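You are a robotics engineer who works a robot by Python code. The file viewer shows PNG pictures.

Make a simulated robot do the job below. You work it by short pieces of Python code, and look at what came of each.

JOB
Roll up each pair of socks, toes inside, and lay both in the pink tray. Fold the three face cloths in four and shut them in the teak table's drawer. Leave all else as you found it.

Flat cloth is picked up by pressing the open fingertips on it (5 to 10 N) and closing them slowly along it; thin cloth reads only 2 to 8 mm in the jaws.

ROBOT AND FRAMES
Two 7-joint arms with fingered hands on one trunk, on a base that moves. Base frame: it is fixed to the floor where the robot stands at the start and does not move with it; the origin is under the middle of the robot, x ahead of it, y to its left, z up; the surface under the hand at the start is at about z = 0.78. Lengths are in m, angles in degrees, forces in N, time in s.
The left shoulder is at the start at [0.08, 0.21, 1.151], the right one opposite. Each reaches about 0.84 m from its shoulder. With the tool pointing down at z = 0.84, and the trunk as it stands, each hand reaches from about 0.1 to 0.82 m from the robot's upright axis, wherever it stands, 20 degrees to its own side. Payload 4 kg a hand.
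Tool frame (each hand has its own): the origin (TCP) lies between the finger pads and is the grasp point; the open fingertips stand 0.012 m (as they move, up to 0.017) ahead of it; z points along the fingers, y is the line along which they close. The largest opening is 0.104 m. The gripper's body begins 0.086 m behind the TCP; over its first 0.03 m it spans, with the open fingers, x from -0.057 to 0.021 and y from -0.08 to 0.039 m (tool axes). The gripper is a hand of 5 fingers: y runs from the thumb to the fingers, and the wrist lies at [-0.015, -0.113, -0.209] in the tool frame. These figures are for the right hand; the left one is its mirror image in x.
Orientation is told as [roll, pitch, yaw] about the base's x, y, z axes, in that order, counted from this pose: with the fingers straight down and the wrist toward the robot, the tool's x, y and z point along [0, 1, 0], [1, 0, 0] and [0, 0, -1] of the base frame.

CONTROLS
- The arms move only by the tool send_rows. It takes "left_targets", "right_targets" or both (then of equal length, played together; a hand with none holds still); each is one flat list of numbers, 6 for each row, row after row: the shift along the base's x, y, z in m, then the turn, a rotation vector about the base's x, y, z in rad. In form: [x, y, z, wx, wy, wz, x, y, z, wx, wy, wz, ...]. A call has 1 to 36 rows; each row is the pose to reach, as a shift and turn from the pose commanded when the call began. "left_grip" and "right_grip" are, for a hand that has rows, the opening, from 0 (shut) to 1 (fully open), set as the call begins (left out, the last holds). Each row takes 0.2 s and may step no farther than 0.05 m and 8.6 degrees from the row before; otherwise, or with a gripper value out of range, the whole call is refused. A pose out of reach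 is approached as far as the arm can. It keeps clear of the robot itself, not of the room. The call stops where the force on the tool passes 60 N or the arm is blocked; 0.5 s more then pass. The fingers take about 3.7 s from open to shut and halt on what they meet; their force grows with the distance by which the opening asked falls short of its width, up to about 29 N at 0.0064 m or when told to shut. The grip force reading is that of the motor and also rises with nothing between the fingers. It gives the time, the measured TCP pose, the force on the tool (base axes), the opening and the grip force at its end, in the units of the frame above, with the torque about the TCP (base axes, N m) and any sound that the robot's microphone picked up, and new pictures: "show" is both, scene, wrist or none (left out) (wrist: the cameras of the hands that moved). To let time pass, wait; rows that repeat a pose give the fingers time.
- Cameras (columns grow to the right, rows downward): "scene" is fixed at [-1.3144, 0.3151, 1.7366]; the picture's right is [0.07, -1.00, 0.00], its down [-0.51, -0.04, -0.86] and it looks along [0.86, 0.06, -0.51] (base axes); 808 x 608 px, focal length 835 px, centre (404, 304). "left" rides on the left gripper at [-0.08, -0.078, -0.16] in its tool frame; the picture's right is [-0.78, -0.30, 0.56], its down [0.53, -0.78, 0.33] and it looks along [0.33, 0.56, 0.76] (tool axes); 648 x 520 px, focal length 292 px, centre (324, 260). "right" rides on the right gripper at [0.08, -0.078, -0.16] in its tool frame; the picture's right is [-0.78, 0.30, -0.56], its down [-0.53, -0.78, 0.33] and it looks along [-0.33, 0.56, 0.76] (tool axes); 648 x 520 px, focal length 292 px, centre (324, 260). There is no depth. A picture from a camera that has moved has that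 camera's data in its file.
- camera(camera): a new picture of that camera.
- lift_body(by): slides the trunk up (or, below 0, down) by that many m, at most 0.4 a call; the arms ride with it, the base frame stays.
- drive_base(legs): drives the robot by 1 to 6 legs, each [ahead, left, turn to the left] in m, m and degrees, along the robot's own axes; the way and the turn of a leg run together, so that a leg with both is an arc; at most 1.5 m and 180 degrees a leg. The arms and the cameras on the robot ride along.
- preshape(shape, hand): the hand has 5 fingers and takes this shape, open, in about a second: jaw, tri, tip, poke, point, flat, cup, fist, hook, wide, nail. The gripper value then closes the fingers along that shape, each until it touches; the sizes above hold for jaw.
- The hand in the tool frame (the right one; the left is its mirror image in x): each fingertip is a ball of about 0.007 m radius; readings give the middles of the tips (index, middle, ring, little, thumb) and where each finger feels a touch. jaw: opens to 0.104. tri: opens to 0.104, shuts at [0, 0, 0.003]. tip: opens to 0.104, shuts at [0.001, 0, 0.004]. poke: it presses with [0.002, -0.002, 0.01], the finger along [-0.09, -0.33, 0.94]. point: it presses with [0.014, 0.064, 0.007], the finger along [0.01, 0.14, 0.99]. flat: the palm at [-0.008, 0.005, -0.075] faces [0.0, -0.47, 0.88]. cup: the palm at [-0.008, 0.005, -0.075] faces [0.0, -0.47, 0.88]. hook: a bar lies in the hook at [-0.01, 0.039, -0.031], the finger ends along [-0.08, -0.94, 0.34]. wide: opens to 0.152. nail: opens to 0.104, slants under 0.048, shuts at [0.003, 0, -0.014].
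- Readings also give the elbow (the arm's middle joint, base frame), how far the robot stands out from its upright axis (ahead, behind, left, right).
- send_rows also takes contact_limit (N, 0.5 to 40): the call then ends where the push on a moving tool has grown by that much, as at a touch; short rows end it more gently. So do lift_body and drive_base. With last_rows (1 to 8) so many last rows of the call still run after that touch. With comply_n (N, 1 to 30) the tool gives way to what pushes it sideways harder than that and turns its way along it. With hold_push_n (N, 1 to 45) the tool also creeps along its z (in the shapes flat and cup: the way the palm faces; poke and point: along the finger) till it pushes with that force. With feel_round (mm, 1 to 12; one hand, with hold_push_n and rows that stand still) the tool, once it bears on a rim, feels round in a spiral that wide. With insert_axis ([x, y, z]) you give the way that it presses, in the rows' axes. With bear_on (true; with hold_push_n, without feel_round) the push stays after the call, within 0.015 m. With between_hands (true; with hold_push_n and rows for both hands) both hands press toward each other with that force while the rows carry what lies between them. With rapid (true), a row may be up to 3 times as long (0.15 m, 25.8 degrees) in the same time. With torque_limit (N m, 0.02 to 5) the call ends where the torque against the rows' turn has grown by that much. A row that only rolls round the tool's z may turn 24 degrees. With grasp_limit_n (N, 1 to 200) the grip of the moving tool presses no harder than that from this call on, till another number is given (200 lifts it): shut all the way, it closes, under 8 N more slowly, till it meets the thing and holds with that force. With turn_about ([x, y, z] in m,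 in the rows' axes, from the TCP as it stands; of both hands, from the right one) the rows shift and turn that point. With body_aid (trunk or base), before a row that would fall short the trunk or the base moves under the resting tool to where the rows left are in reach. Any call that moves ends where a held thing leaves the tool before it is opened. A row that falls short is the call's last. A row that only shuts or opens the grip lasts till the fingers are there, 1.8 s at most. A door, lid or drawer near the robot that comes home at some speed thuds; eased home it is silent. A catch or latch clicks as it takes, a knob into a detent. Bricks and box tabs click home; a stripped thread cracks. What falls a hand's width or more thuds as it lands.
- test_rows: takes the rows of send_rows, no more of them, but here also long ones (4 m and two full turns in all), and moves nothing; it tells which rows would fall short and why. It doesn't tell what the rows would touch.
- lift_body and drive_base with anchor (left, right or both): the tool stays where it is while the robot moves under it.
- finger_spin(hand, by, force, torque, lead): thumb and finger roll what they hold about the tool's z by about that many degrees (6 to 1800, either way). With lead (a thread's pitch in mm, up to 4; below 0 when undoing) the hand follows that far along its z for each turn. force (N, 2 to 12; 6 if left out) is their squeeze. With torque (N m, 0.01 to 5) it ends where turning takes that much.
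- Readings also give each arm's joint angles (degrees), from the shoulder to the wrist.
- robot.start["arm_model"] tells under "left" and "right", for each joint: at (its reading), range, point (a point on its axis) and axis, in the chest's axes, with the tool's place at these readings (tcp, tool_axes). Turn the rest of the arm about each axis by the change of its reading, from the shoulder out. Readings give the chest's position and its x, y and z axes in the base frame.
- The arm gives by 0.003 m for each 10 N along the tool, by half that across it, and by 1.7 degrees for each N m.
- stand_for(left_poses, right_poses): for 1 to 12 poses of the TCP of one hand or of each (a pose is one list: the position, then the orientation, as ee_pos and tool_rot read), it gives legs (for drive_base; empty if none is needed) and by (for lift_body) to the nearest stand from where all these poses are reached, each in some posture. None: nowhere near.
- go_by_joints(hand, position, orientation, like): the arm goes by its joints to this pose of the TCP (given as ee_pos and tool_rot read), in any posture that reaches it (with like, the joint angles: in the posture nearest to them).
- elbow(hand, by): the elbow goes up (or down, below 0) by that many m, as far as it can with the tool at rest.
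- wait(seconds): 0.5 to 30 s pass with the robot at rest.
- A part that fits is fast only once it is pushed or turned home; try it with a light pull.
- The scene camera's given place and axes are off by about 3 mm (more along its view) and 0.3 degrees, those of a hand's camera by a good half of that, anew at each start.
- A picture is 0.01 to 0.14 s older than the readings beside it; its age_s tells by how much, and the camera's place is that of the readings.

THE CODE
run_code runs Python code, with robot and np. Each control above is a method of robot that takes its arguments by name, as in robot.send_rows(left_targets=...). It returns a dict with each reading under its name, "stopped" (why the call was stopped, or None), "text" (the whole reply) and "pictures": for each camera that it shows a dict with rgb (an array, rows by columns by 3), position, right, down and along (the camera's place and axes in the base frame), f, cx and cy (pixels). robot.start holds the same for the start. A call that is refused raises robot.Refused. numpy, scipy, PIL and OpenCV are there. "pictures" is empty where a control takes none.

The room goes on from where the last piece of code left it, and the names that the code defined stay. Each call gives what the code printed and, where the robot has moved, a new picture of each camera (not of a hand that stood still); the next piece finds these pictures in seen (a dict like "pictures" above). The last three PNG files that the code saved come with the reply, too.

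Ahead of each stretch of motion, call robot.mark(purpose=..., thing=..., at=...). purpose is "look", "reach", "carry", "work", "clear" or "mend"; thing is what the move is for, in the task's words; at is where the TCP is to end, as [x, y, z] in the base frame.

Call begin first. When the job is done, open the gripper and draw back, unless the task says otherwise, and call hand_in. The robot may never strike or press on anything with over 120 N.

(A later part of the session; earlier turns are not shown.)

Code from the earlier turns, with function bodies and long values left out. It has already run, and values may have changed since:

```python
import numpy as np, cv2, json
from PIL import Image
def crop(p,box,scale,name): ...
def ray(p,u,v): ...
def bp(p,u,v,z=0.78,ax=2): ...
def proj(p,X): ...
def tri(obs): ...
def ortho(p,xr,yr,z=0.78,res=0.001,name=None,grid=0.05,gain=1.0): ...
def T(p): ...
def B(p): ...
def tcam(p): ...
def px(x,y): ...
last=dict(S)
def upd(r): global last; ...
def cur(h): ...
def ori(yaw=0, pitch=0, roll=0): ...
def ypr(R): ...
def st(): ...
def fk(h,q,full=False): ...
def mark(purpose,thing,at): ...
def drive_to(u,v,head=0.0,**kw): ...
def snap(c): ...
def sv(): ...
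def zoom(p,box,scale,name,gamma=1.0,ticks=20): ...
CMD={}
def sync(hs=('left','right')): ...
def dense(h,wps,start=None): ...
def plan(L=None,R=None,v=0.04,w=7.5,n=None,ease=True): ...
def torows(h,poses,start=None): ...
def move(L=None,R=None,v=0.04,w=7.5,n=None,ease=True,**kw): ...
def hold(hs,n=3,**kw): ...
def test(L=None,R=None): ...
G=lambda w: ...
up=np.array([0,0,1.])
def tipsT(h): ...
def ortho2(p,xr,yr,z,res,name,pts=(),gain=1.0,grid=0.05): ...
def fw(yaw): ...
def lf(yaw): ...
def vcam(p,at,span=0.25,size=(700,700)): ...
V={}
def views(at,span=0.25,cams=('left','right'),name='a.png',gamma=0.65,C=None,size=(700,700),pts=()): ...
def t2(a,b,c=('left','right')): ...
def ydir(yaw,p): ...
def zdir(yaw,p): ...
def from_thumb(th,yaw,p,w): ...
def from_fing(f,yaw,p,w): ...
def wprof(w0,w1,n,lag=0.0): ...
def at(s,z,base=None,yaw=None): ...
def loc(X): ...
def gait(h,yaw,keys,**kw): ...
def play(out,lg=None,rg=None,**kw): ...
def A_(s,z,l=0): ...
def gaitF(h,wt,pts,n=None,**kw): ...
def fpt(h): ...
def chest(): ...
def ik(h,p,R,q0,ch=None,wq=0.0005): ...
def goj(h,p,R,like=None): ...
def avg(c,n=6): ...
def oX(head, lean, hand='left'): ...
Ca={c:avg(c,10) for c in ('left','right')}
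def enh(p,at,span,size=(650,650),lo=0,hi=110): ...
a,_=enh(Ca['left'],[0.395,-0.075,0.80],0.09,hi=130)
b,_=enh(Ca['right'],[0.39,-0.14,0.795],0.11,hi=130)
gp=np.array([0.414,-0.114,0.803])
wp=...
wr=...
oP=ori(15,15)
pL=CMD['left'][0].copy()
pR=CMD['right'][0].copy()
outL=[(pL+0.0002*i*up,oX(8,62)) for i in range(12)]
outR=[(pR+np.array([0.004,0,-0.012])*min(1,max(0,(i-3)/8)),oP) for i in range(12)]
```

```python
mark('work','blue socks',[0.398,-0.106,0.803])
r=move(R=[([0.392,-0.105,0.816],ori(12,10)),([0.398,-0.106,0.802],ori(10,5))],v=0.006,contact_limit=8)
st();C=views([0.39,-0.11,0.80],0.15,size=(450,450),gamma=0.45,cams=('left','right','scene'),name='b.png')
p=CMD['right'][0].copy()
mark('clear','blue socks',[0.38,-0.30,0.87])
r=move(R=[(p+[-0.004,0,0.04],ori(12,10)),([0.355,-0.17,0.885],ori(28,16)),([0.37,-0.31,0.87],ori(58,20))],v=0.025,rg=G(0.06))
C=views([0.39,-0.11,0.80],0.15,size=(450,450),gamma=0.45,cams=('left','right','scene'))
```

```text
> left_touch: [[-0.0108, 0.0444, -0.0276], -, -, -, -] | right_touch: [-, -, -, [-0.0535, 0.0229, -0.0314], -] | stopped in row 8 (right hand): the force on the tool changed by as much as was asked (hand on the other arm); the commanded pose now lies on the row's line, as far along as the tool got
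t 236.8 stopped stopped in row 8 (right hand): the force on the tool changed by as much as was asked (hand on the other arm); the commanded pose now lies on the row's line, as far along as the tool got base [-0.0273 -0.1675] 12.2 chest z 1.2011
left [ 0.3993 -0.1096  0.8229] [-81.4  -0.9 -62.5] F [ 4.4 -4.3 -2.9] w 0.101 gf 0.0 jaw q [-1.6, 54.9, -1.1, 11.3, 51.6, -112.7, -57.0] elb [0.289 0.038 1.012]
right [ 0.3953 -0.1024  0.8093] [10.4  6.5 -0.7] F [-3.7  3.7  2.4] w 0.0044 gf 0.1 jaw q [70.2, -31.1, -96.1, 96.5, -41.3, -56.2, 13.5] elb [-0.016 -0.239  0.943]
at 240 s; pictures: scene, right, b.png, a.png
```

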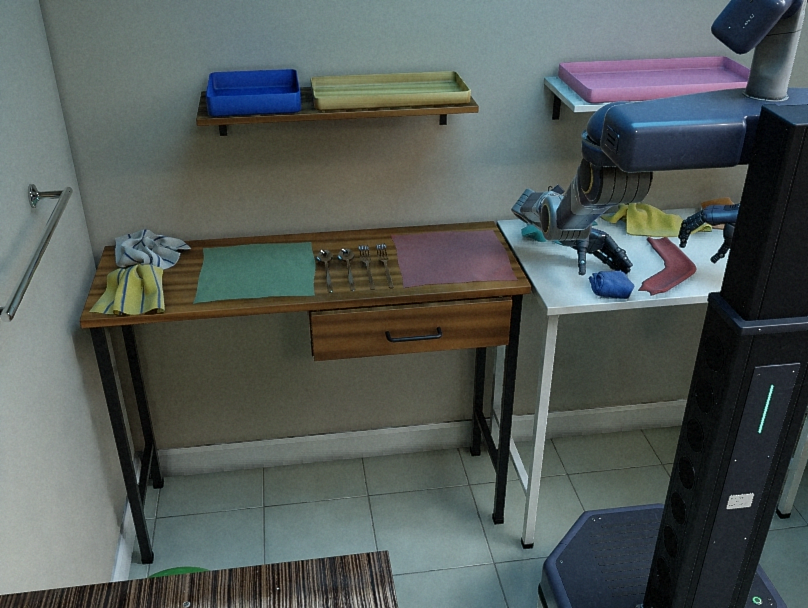

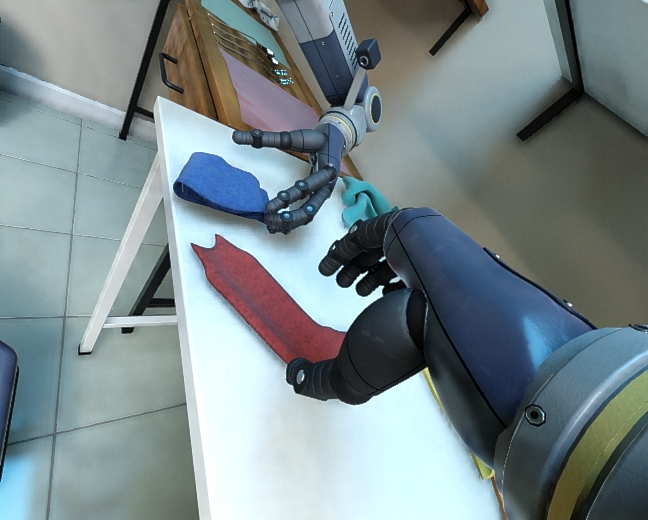

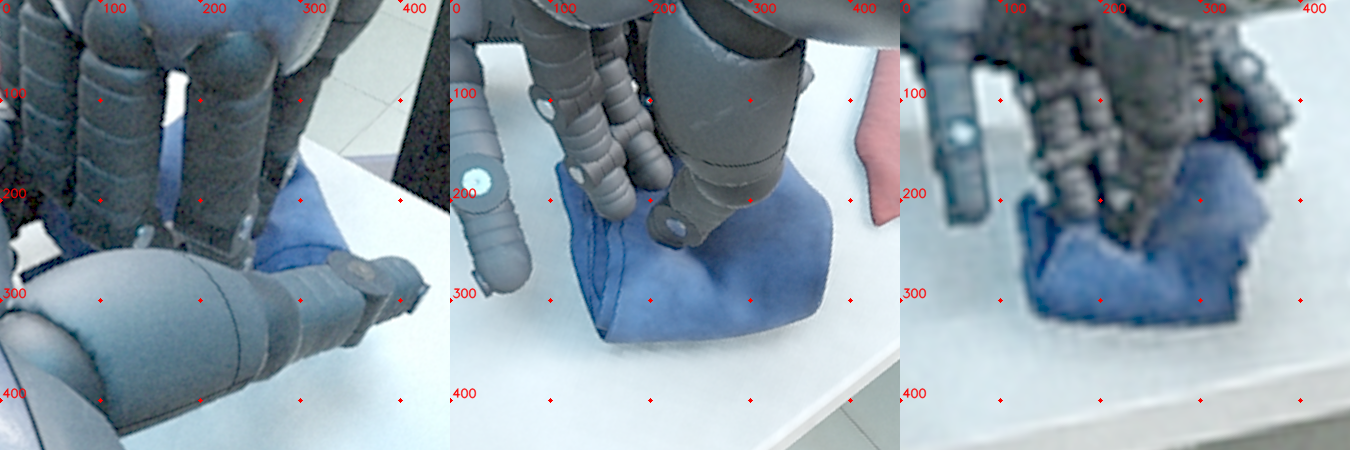

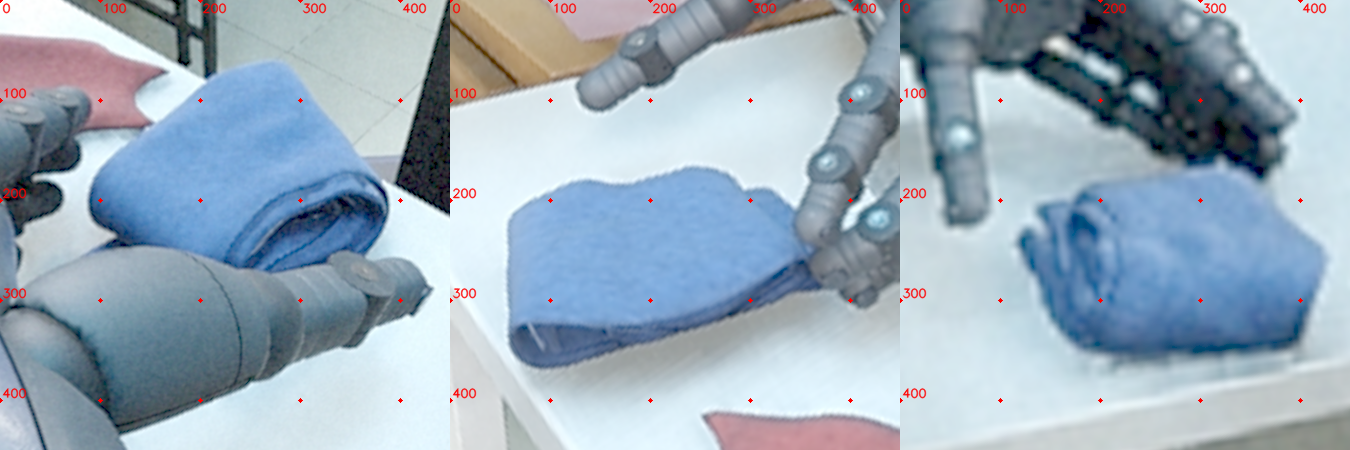

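```python
sync(['left'])
mark('reach','blue sock roll',[0.385,-0.115,0.85])
r=move(L=[([0.398,-0.108,0.848],oX(8,35)),([0.385,-0.112,0.852],oX(10,-20))],v=0.015,lg=1.0)
Ca={c:avg(c,6) for c in ('left','right')}
a,_=enh(Ca['left'],[0.39,-0.09,0.80],0.10,size=(500,500),hi=140);b,_=enh(Ca['right'],[0.38,-0.15,0.795],0.12,size=(500,500),hi=140)
c_=ortho2(Ca['left'],(0.3,0.5),(-0.22,-0.02),0.80,0.0004,None,gain=1.4)
Image.fromarray(np.hstack([a,b,c_[:500,:500]])).save('a.png')
```

```text
at 244 s; pictures: scene, left, a.png
```

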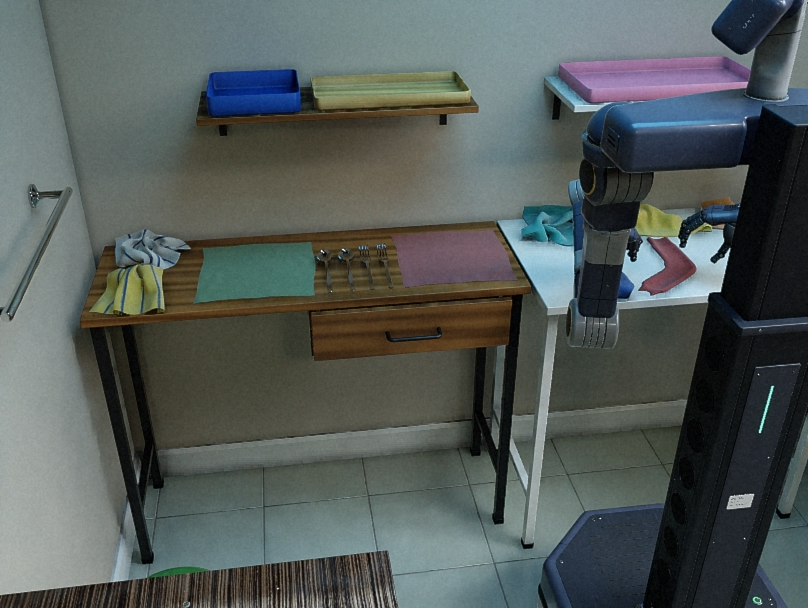

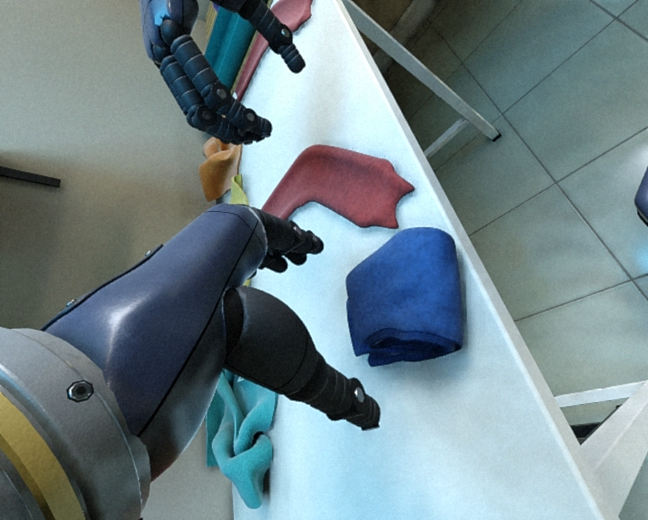

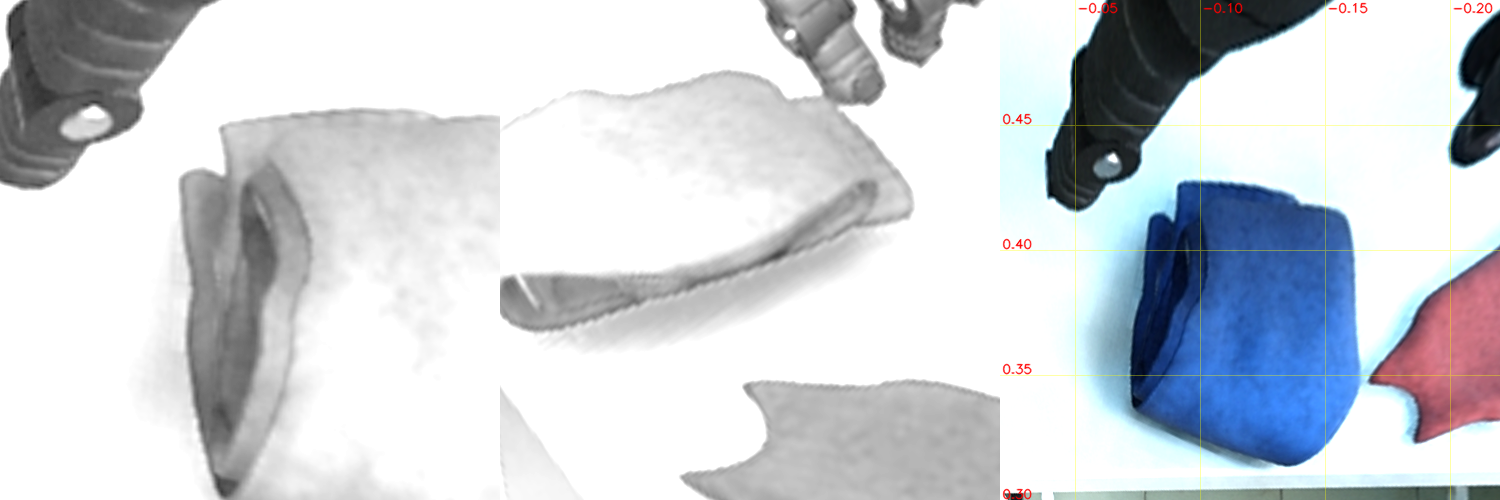

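```python
gp=np.array([0.398,-0.124,0.8005])
mark('mend','blue socks',gp)
r=move(L=[([0.392,-0.122,0.825],oX(0,-38)),(gp,oX(-3,-42))],R=[([0.40,-0.37,0.86],ori(66,20)),([0.43,-0.42,0.85],ori(72,20))],v=0.014,lg=1.0)
r=hold(['left'],12,lg=G(0.035))
print(tipsT('left'),last['left_width'])
wp=[([0.398,-0.124,0.825],oX(-5,-35)),([0.42,-0.12,0.885],oX(-14,-35)),([0.47,-0.115,0.935],oX(-24,-35))]
mark('mend','blue socks',wp[-1][0])
r=move(L=wp,v=0.02)
st();C=views([0.47,-0.115,0.86],0.24,size=(600,600),gamma=0.5,cams=('right','scene'))
```

```text
[[ 0.3963 -0.1369  0.7949]
 [ 0.4081 -0.1391  0.8049]
 [ 0.4173 -0.1324  0.8177]
 [ 0.42   -0.1349  0.837 ]
 [ 0.4013 -0.1063  0.7983]] 0.0174
t 254.0 stopped None base [-0.0273 -0.1674] 12.2 chest z 1.201
left [ 0.4699 -0.1147  0.9352] [-114.    -0.2   35. ] F [-1.5 -1.1 -0.3] w 0.009 gf 0.8 jaw q [6.5, 29.0, -10.9, 96.4, 52.3, -99.2, -101.0] elb [0.182 0.062 0.929]
right [ 0.4297 -0.4231  0.8491] [71.7 19.1  0.9] F [-1.2  2.9 -1. ] w 0.0598 gf 0.2 jaw q [47.6, 26.8, -20.8, 77.7, 67.3, -104.6, -83.3] elb [ 0.13  -0.469  0.925]
at 256 s; pictures: scene, right, left, a.png
```

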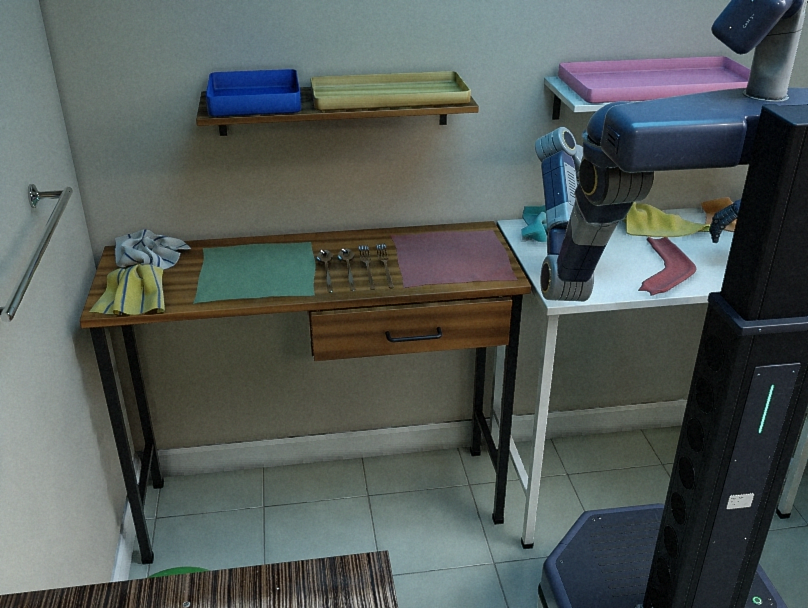

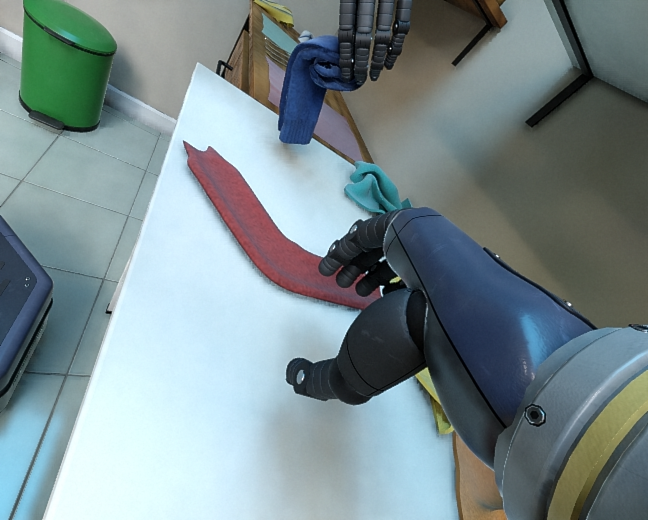

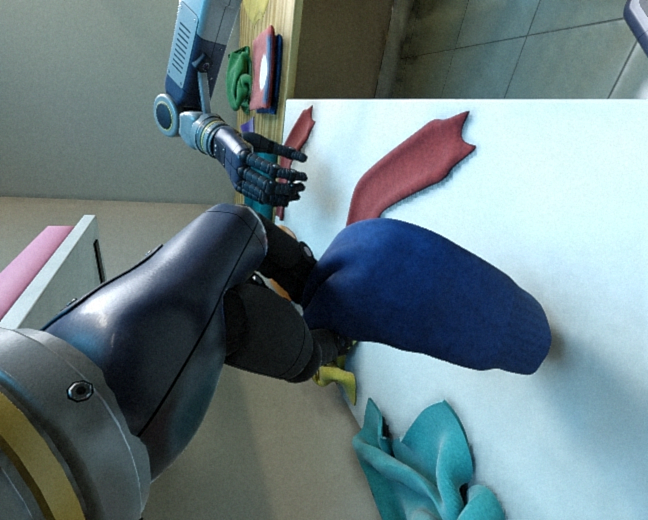

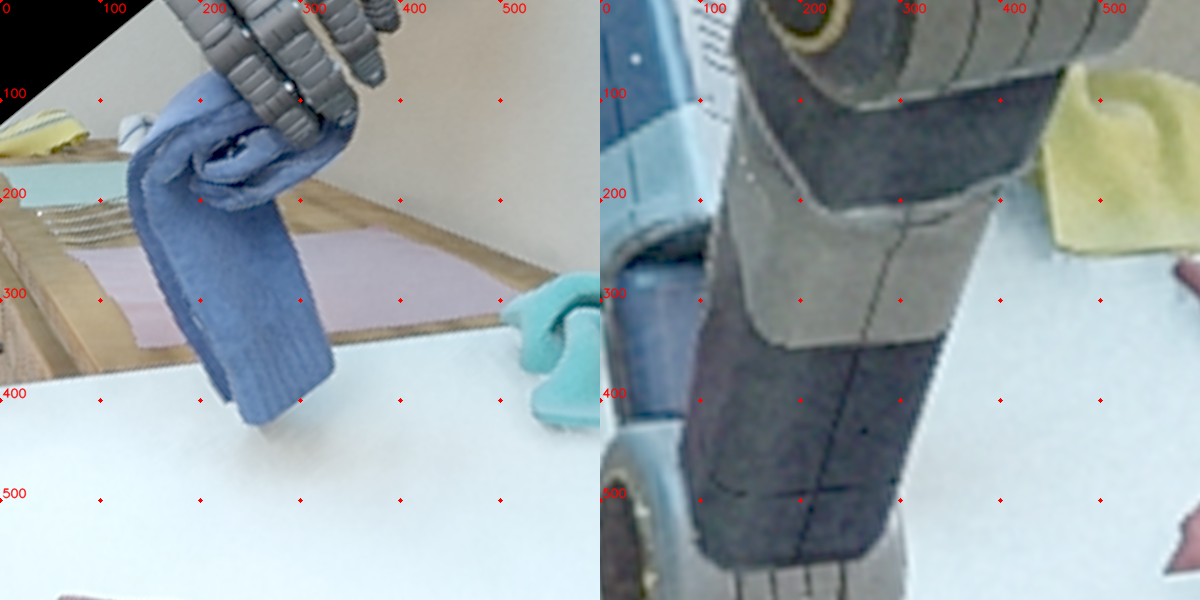

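```python
wp=[([0.515,-0.112,0.932],oX(-5,-38)),([0.528,-0.11,0.912],oX(3,-40)),([0.495,-0.112,0.893],oX(4,-44)),([0.457,-0.114,0.858],oX(4,-48)),([0.43,-0.116,0.826],oX(4,-46)),([0.418,-0.117,0.808],oX(4,-42))]
test(L=wp)
mark('mend','blue socks',wp[-1][0])
r=move(L=wp,v=0.014)
st();C=views([0.44,-0.115,0.80],0.19,size=(550,550),gamma=0.5,cams=('left','right'))
```

```text
every row is in reach
left fingertips at the last pose, as now bent (base frame): [[0.434, -0.033, 0.801], [0.446, -0.03, 0.813], [0.453, -0.021, 0.826], [0.457, -0.022, 0.846], [0.431, -0.01, 0.806]]
t 260.2 stopped None base [-0.0273 -0.1674] 12.2 chest z 1.201
left [ 0.4176 -0.1168  0.8076] [-86.   -0.1  42.1] F [-0.5 -0.1  1.9] w 0.0071 gf 1.0 jaw q [0.6, -8.3, -13.0, 107.0, 30.1, -54.6, -97.0] elb [-0.008  0.048  0.907]
right [ 0.4297 -0.4233  0.849 ] [71.7 19.1  0.9] F [-1.1  3.  -1.1] w 0.0598 gf 0.0 jaw q [47.5, 26.9, -20.8, 77.5, 67.3, -104.5, -83.4] elb [ 0.13  -0.469  0.925]
at 260 s; pictures: scene, left, a.png
```

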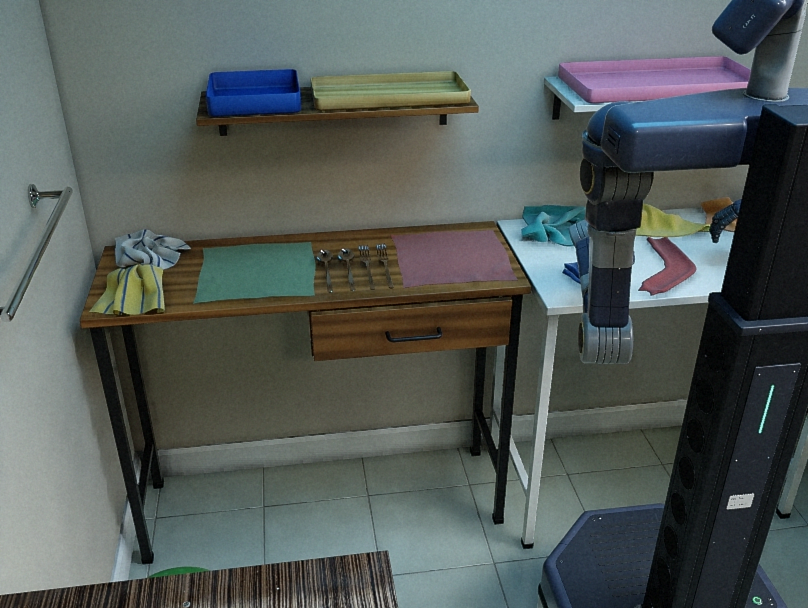

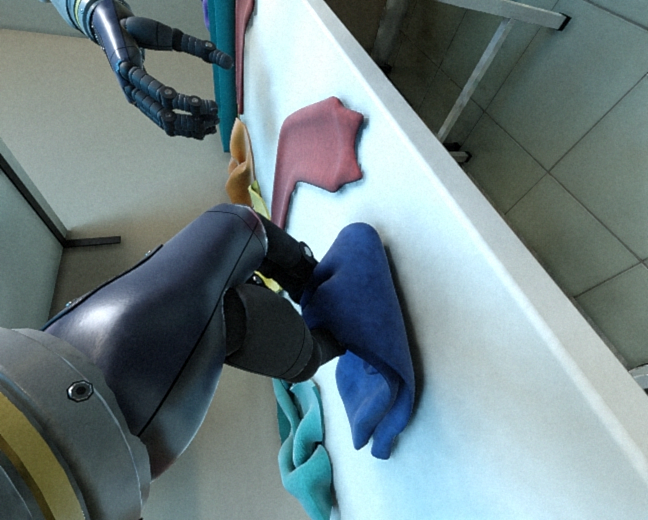

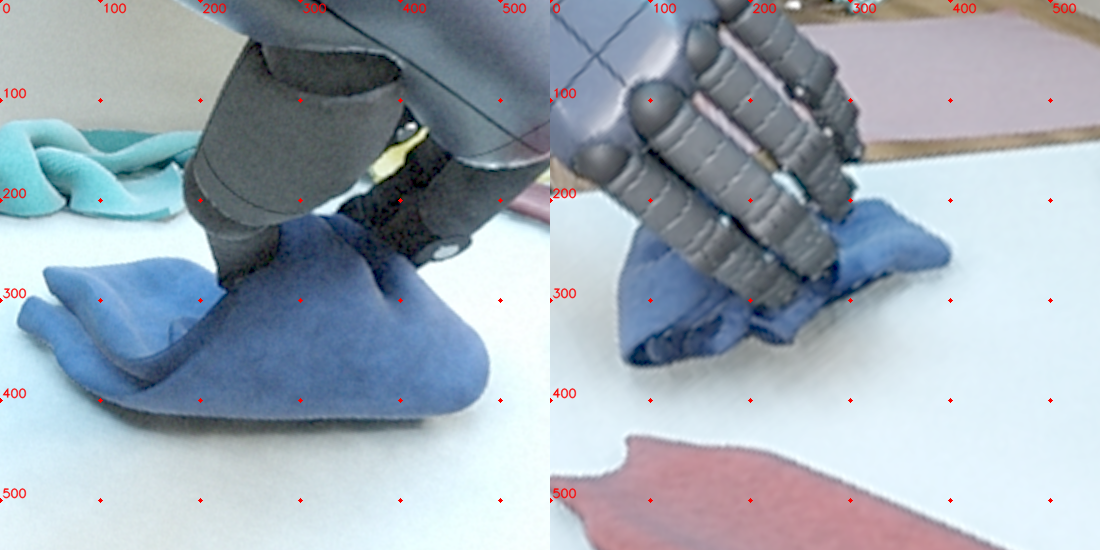

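```python
for nm,a,b in [('cuff L low',(19,322),None),('cuff L up',(46,268),None)]:
    print(nm,bp(V['left'],*a,0.79))
print('cuff R',bp(V['right'],398,258,0.785),'rear R',bp(V['right'],80,358,0.783),'rear L',bp(V['left'],150,412,0.781),'rear R2',bp(V['left'],440,415,0.781),'cuff far',bp(V['right'],330,200,0.79))
a=ortho2(C['left'],(0.32,0.55),(-0.2,0.03),0.786,0.0005,None,gain=1.3,pts=tipsT('left'));b=ortho2(C['right'],(0.32,0.55),(-0.2,0.03),0.786,0.0005,None,gain=1.3)
Image.fromarray(np.hstack([a,b])).save('a.png')
```

```text
cuff L low [ 0.4498 -0.0306  0.79  ]
cuff L up [ 0.5036 -0.0383  0.79  ]
cuff R [ 0.501  -0.0779  0.785 ] rear R [ 0.3698 -0.1253  0.783 ] rear L [ 0.3969 -0.0651  0.781 ] rear R2 [ 0.3709 -0.1387  0.781 ] cuff far [ 0.4933 -0.0197  0.79  ]
at 260 s; pictures: a.png
```

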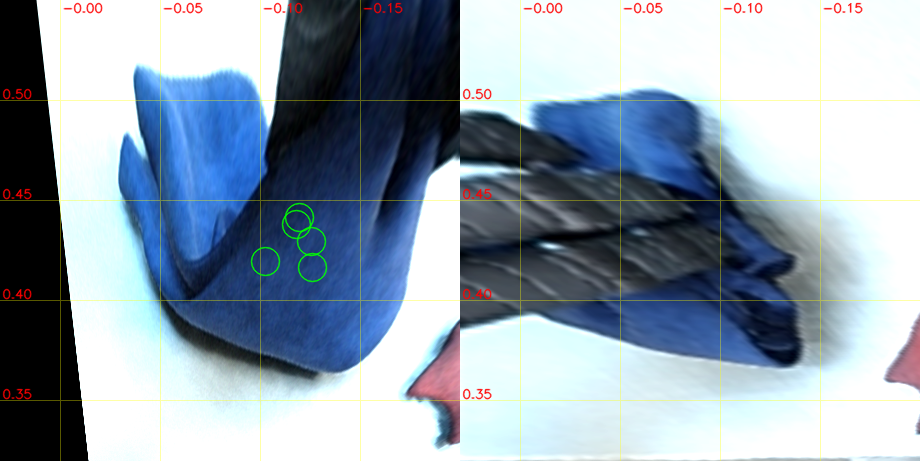

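```python
mark('work','blue socks',[0.40,-0.11,0.85])
p0=np.array([0.417,-0.110,0.805])
r=play({'left':[(CMD['left'][0]+(p0-CMD['left'][0])*min(1,(i+1)/4),oX(4+8*min(1,(i+1)/4),-42)) for i in range(15)]},lg=G(0.092))
r=move(L=[(p0+[-0.008,0,0.035],oX(16,-32)),([0.40,-0.105,0.858],ori(-35,8)),([0.395,-0.10,0.856],ori(5,12))],v=0.015)
st();C=views([0.42,-0.10,0.80],0.17,size=(500,500),gamma=0.5,cams=('left','right'))
a=ortho2(C['left'],(0.32,0.52),(-0.2,0.0),0.795,0.0004,None,gain=1.3,pts=tipsT('left'))
Image.fromarray(np.hstack([np.array(Image.open('a.png')),a[:500,:500]])).save('a.png')
```

```text
t 267.5 stopped None base [-0.0273 -0.1674] 12.2 chest z 1.201
left [ 0.3951 -0.0999  0.8562] [ 5.1 12.1  0.3] F [-0.1  0.2  0.7] w 0.0926 gf 0.1 jaw q [-7.1, -3.7, -29.7, 116.0, -33.3, -74.3, 38.8] elb [0.02  0.058 0.903]
right [ 0.4297 -0.4233  0.849 ] [71.7 19.1  0.9] F [-1.1  3.  -1. ] w 0.0598 gf 0.1 jaw q [47.5, 26.9, -20.8, 77.5, 67.3, -104.5, -83.4] elb [ 0.13  -0.469  0.925]
at 267 s; pictures: scene, left, a.png
```

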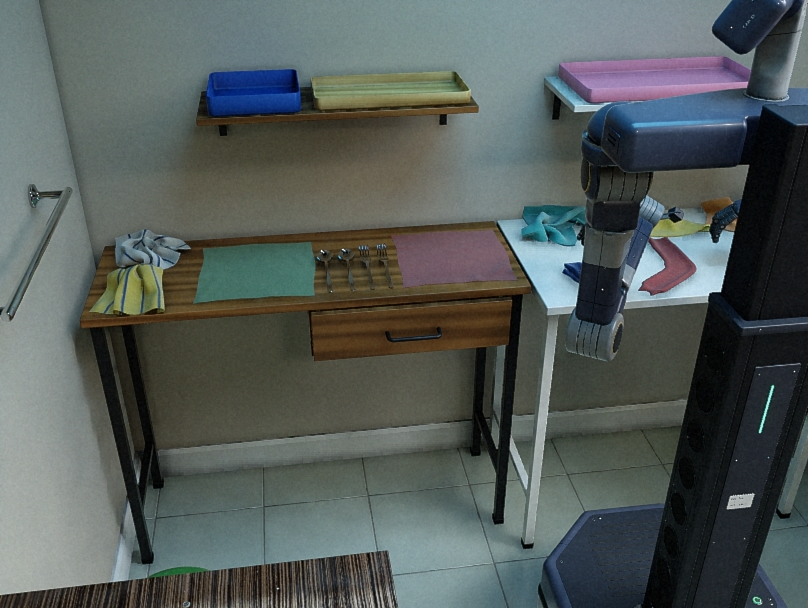

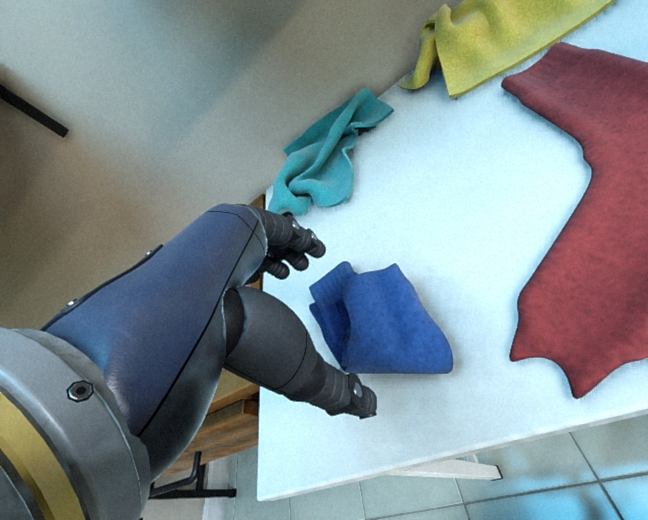

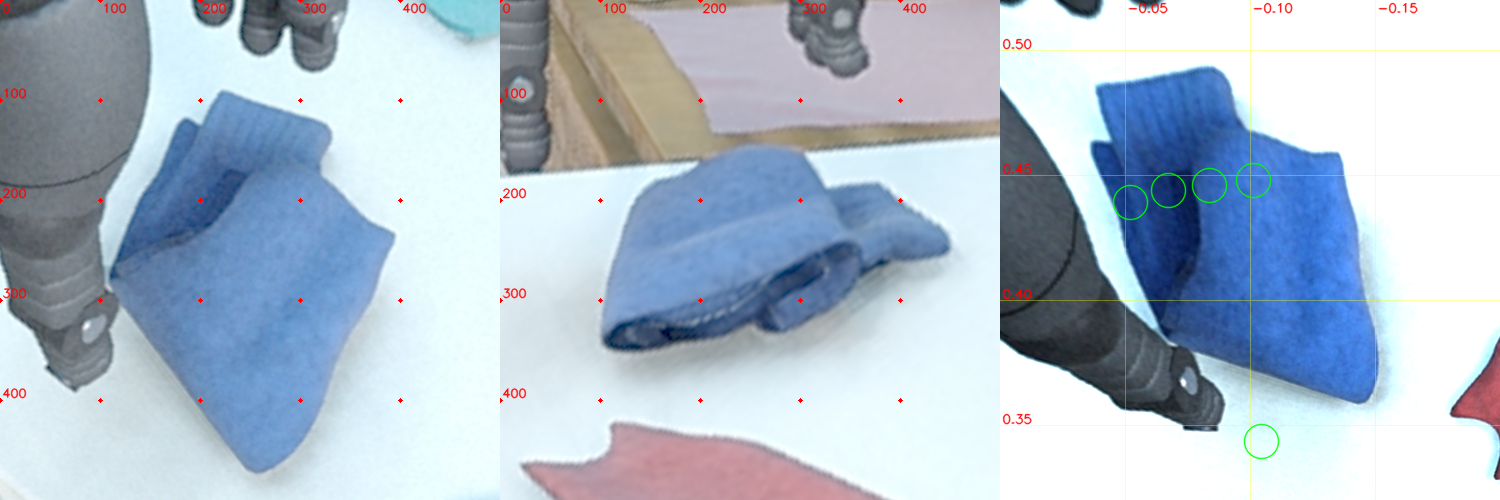

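```python
YW=-6
b0=np.array([0.372,-0.107,0])
mark('work','blue socks',A_(0.03,0.80))
wpL=[(from_thumb(A_(-0.018,0.81),-2,28,0.068),ori(-2,28)),(from_thumb(A_(-0.013,0.7905),YW,36,0.068),ori(YW,36))]
r=move(L=wpL,v=0.015,lg=G(0.068))
r=gait('left',YW,[(0.0,[(A_(-0.006,0.7905),27),(A_(0.008,0.7905),24),(A_(0.024,0.791),38)])],grasp_limit_n=12)
r=hold(['left'],3)
for i in range(4):
    if last['left_grasp_force']<5: upd(robot.wait(seconds=0.5))
print(last['left_grasp_force'],last['left_fingertips'])
C=views([0.42,-0.10,0.80],0.17,size=(450,450),gamma=0.5,name='b.png')
p0=CMD['left'][0].copy()
r=move(L=[(p0+[-0.004,0.002,0.016],ori(-4,24)),(p0+[-0.010,0.008,0.04],ori(2,2)),(p0+[-0.006,0.018,0.062],ori(8,-22))],v=0.014)
st();C=views([0.41,-0.09,0.82],0.17,size=(500,500),gamma=0.5)
```

```text
> left_touch: [-, -, -, -, [-0.0032, -0.0206, 0.0116]]
  > left_touch: [-, -, -, -, [-0.004, -0.0195, 0.0121]]
11.3 [[-0.0073, 0.0075, 0.006], [0.0107, 0.0069, 0.0051], [0.0277, 0.0011, 0.0012], [0.0421, 0.0021, -0.0124], [-0.0013, -0.0147, 0.0039]]
t 277.8 stopped None base [-0.0273 -0.1674] 12.2 chest z 1.2005
left [ 0.3935 -0.0913  0.8605] [  8.  -22.1   0.2] F [ 1.2 -0.8 -1.7] w 0.0 gf 11.9 jaw q [-1.9, 23.8, -25.0, 101.7, 1.5, -110.9, 34.6] elb [0.159 0.049 0.919]
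right [ 0.4296 -0.4232  0.8491] [71.7 19.1  0.9] F [-0.3  2.3 -0.8] w 0.0598 gf 0.1 jaw q [47.6, 26.9, -20.8, 77.7, 67.4, -104.6, -83.3] elb [ 0.13  -0.469  0.925]
at 279 s; pictures: scene, left, b.png, a.png
```

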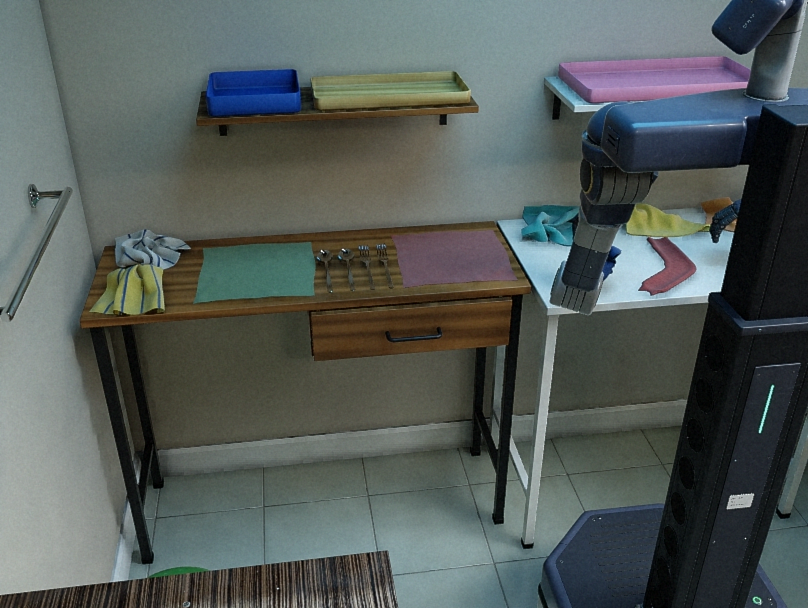

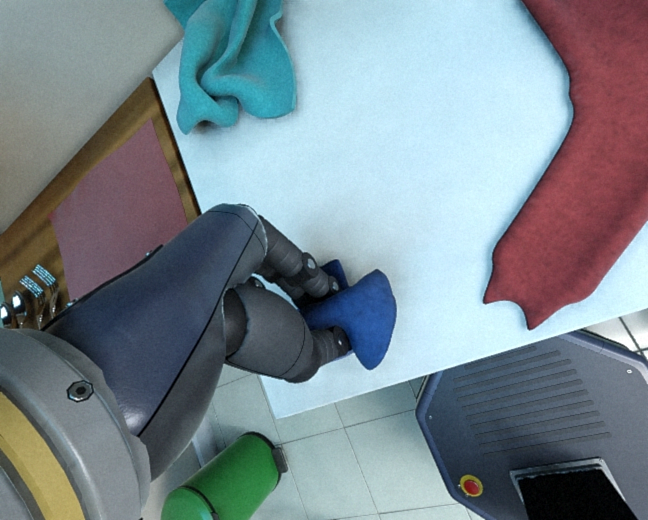

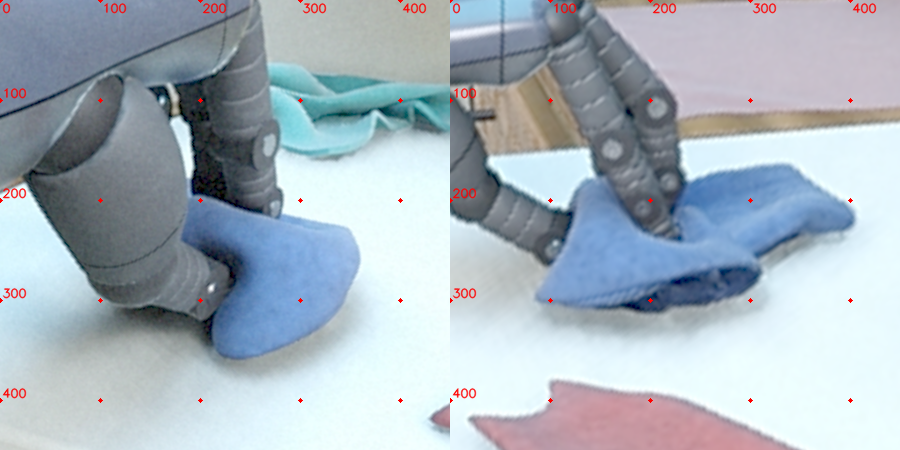

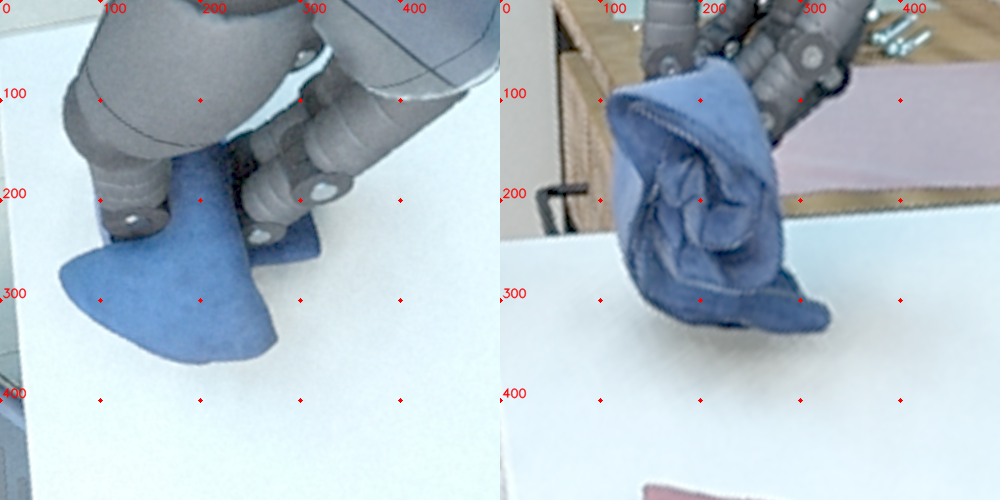

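```python
wp=[([0.405,-0.088,0.850],ori(10,-40)),([0.428,-0.083,0.834],ori(11,-53)),([0.444,-0.080,0.818],ori(11,-57)),([0.448,-0.079,0.809],ori(11,-57))]
mark('work','blue socks',wp[-1][0])
r=move(L=wp,v=0.01)
st();C=views([0.425,-0.09,0.805],0.15,size=(450,450),gamma=0.5,cams=('left','right','scene'))
```

```text
t 281.7 stopped None base [-0.0273 -0.1674] 12.2 chest z 1.2007
left [ 0.4479 -0.079   0.8088] [ 10.8 -56.9   0.1] F [-0.1 -0.7 -0.9] w 0.0 gf 12.2 jaw q [1.5, 49.8, -28.8, 45.5, 31.6, -108.5, 31.0] elb [0.272 0.059 0.994]
right [ 0.4298 -0.4232  0.849 ] [71.7 19.1  0.9] F [-0.4  1.  -0.2] w 0.0598 gf 0.1 jaw q [47.6, 26.8, -20.8, 77.8, 67.3, -104.6, -83.3] elb [ 0.13  -0.469  0.925]
at 282 s; pictures: scene, left, a.png
```

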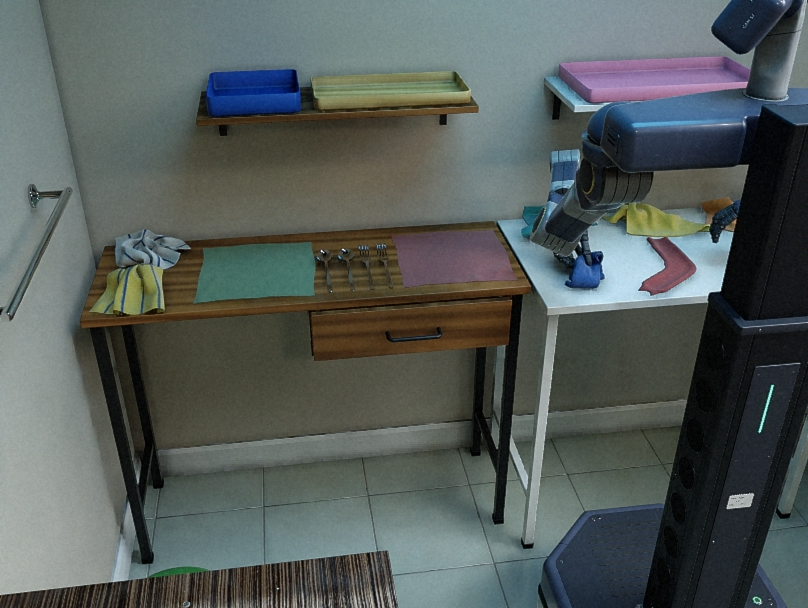

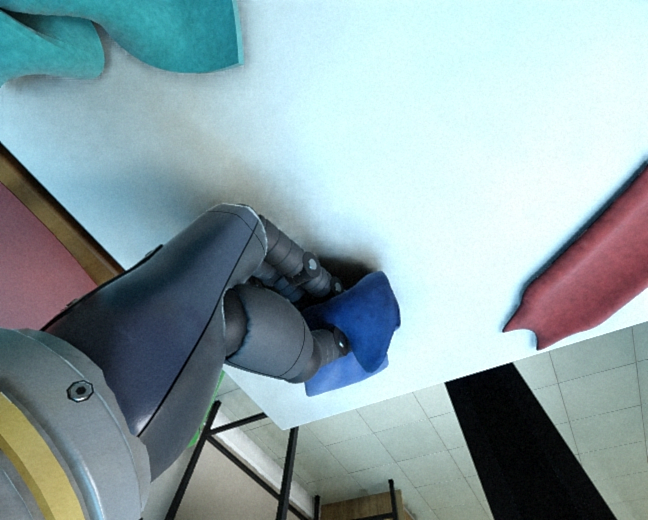

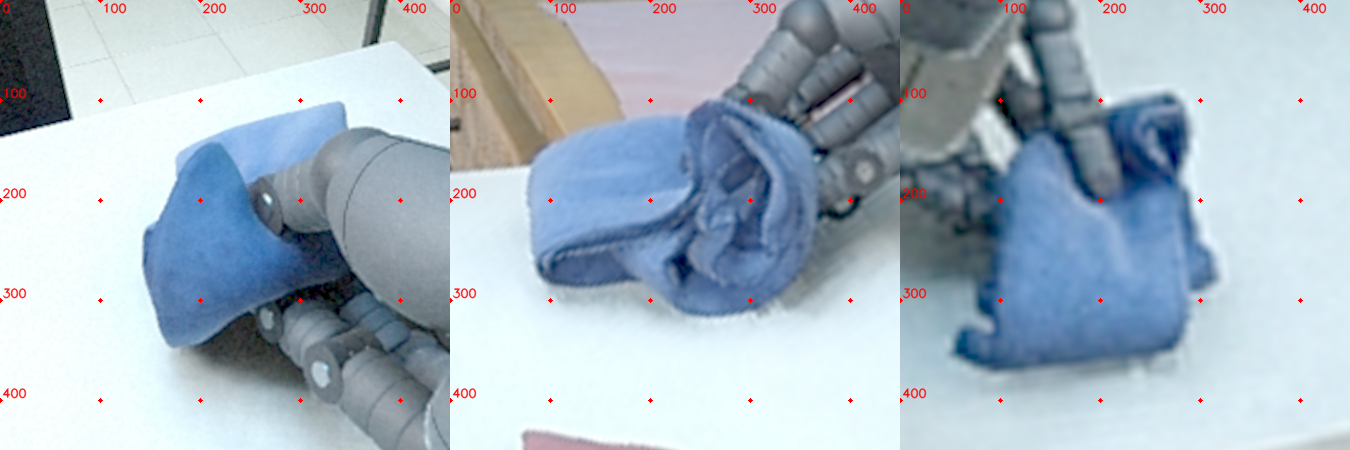

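```python
wp=[([0.448,-0.082,0.835],ori(11,-56)),([0.447,-0.086,0.858],ori(11,-55))]
mark('work','blue socks',[0.415,-0.08,0.812])
r=move(L=wp,v=0.012)
C=views([0.425,-0.09,0.82],0.15,size=(400,400),gamma=0.5,cams=('right',),name='b.png')
wp=[([0.437,-0.085,0.842],ori(11,-54)),([0.420,-0.083,0.824],ori(11,-54)),([0.413,-0.081,0.812],ori(11,-54))]
r=move(L=wp,v=0.01)
st();C=views([0.405,-0.09,0.805],0.15,size=(450,450),gamma=0.5,cams=('left','right','scene'))
```

```text
t 285.8 stopped None base [-0.0273 -0.1674] 12.2 chest z 1.2007
left [ 0.4128 -0.0806  0.8117] [ 10.8 -54.3   0.1] F [ 1.3 -0.1 -0.7] w 0.0 gf 11.8 jaw q [5.1, 41.6, -31.1, 61.6, 30.3, -112.6, 35.5] elb [0.24  0.071 0.965]
right [ 0.4298 -0.4231  0.849 ] [71.7 19.1  0.9] F [-0.5  1.1 -0.1] w 0.0598 gf 0.0 jaw q [47.6, 26.8, -20.8, 77.7, 67.3, -104.6, -83.3] elb [ 0.13  -0.469  0.925]
at 286 s; pictures: scene, left, b.png, a.png
```

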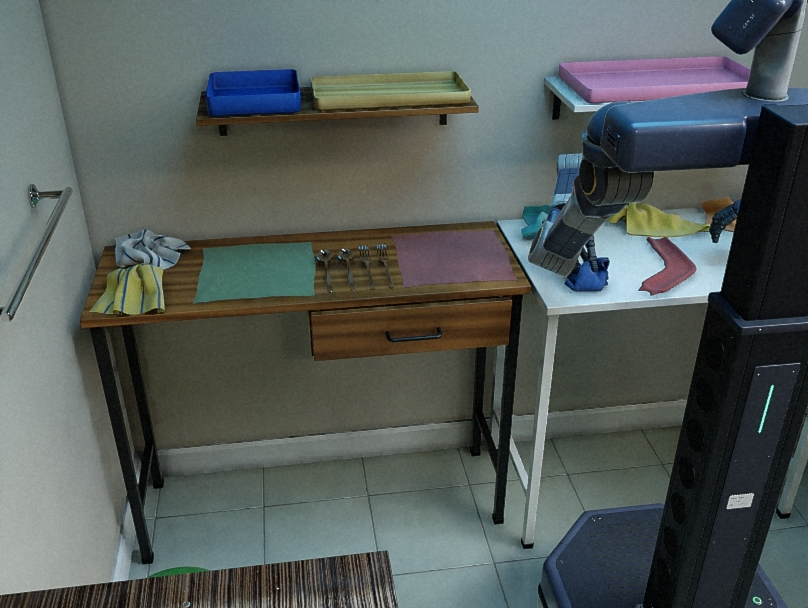

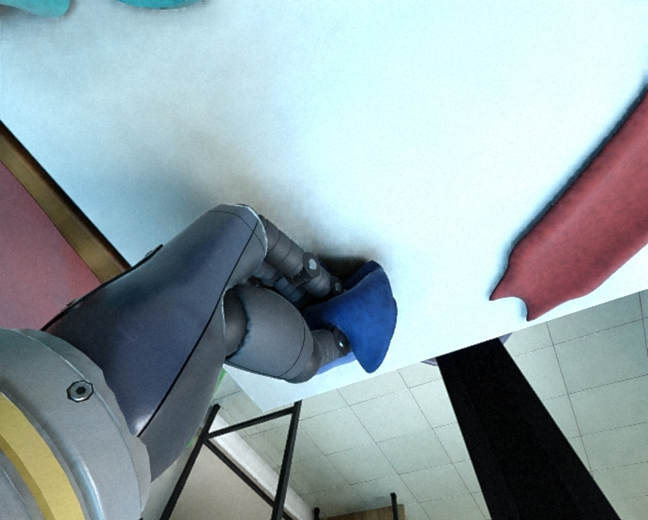

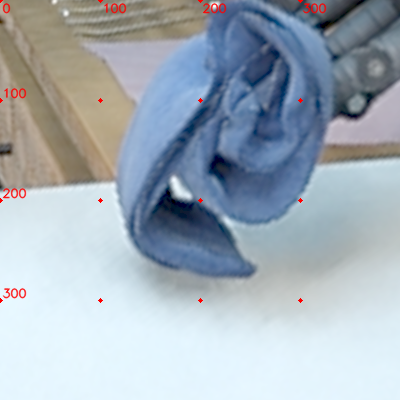

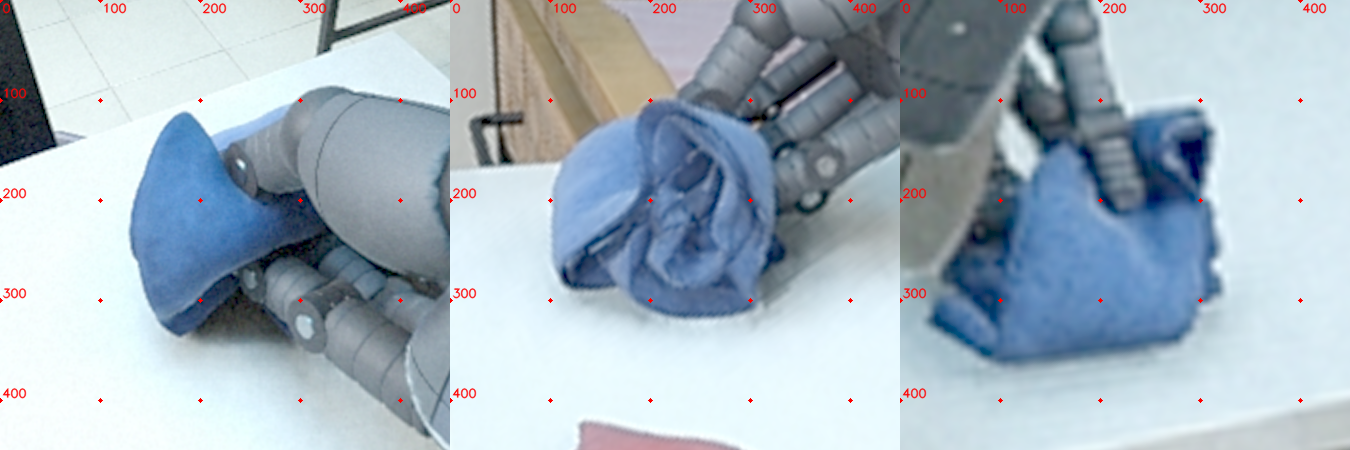

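```python
YW=11
b0=tipsT('left')[4].copy();print(tipsT('left'))
mark('work','blue socks',A_(0.03,0.805))
r=gait('left',YW,[(0.05,[(A_(0.001,0.820),-36),(A_(0.004,0.812),-14),(A_(0.007,0.803),4),(A_(0.008,0.800),10)])])
C=views([0.41,-0.09,0.805],0.15,size=(400,400),gamma=0.5,cams=('left','right'),name='b.png')
p0=CMD['left'][0].copy()
mark('clear','blue socks',p0+0.05*up)
r=move(L=[(p0+0.02*up,ori(11,8)),(p0+[-0.01,0,0.05],ori(11,4))],v=0.01,lg=G(0.085))
st();C=views([0.41,-0.09,0.80],0.15,size=(450,450),gamma=0.5,cams=('left','right'))
a=ortho2(C['left'],(0.32,0.50),(-0.18,0.0),0.80,0.0004,None,gain=1.3,pts=tipsT('left'))
Image.fromarray(np.hstack([np.array(Image.open('a.png')),a[:450,:450]])).save('a.png')
```

```text
[[ 0.413  -0.0902  0.8055]
 [ 0.4099 -0.0697  0.8064]
 [ 0.4073 -0.054   0.8104]
 [ 0.4161 -0.0372  0.8173]
 [ 0.4001 -0.0836  0.8226]]
t 292.3 stopped None base [-0.0273 -0.1675] 12.2 chest z 1.2007
left [ 0.4293 -0.0747  0.8579] [11.   4.3  0.4] F [ 1.3 -0.5 -2.7] w 0.0842 gf 0.0 jaw q [14.4, 10.7, -47.0, 110.3, -20.4, -87.0, 40.4] elb [0.092 0.069 0.904]
right [ 0.4296 -0.4232  0.849 ] [71.7 19.1  0.9] F [-0.2  0.9  0.1] w 0.0598 gf 0.0 jaw q [47.5, 26.9, -20.8, 77.6, 67.3, -104.6, -83.3] elb [ 0.13  -0.469  0.925]
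at 292 s; pictures: scene, left, b.png, a.png
```

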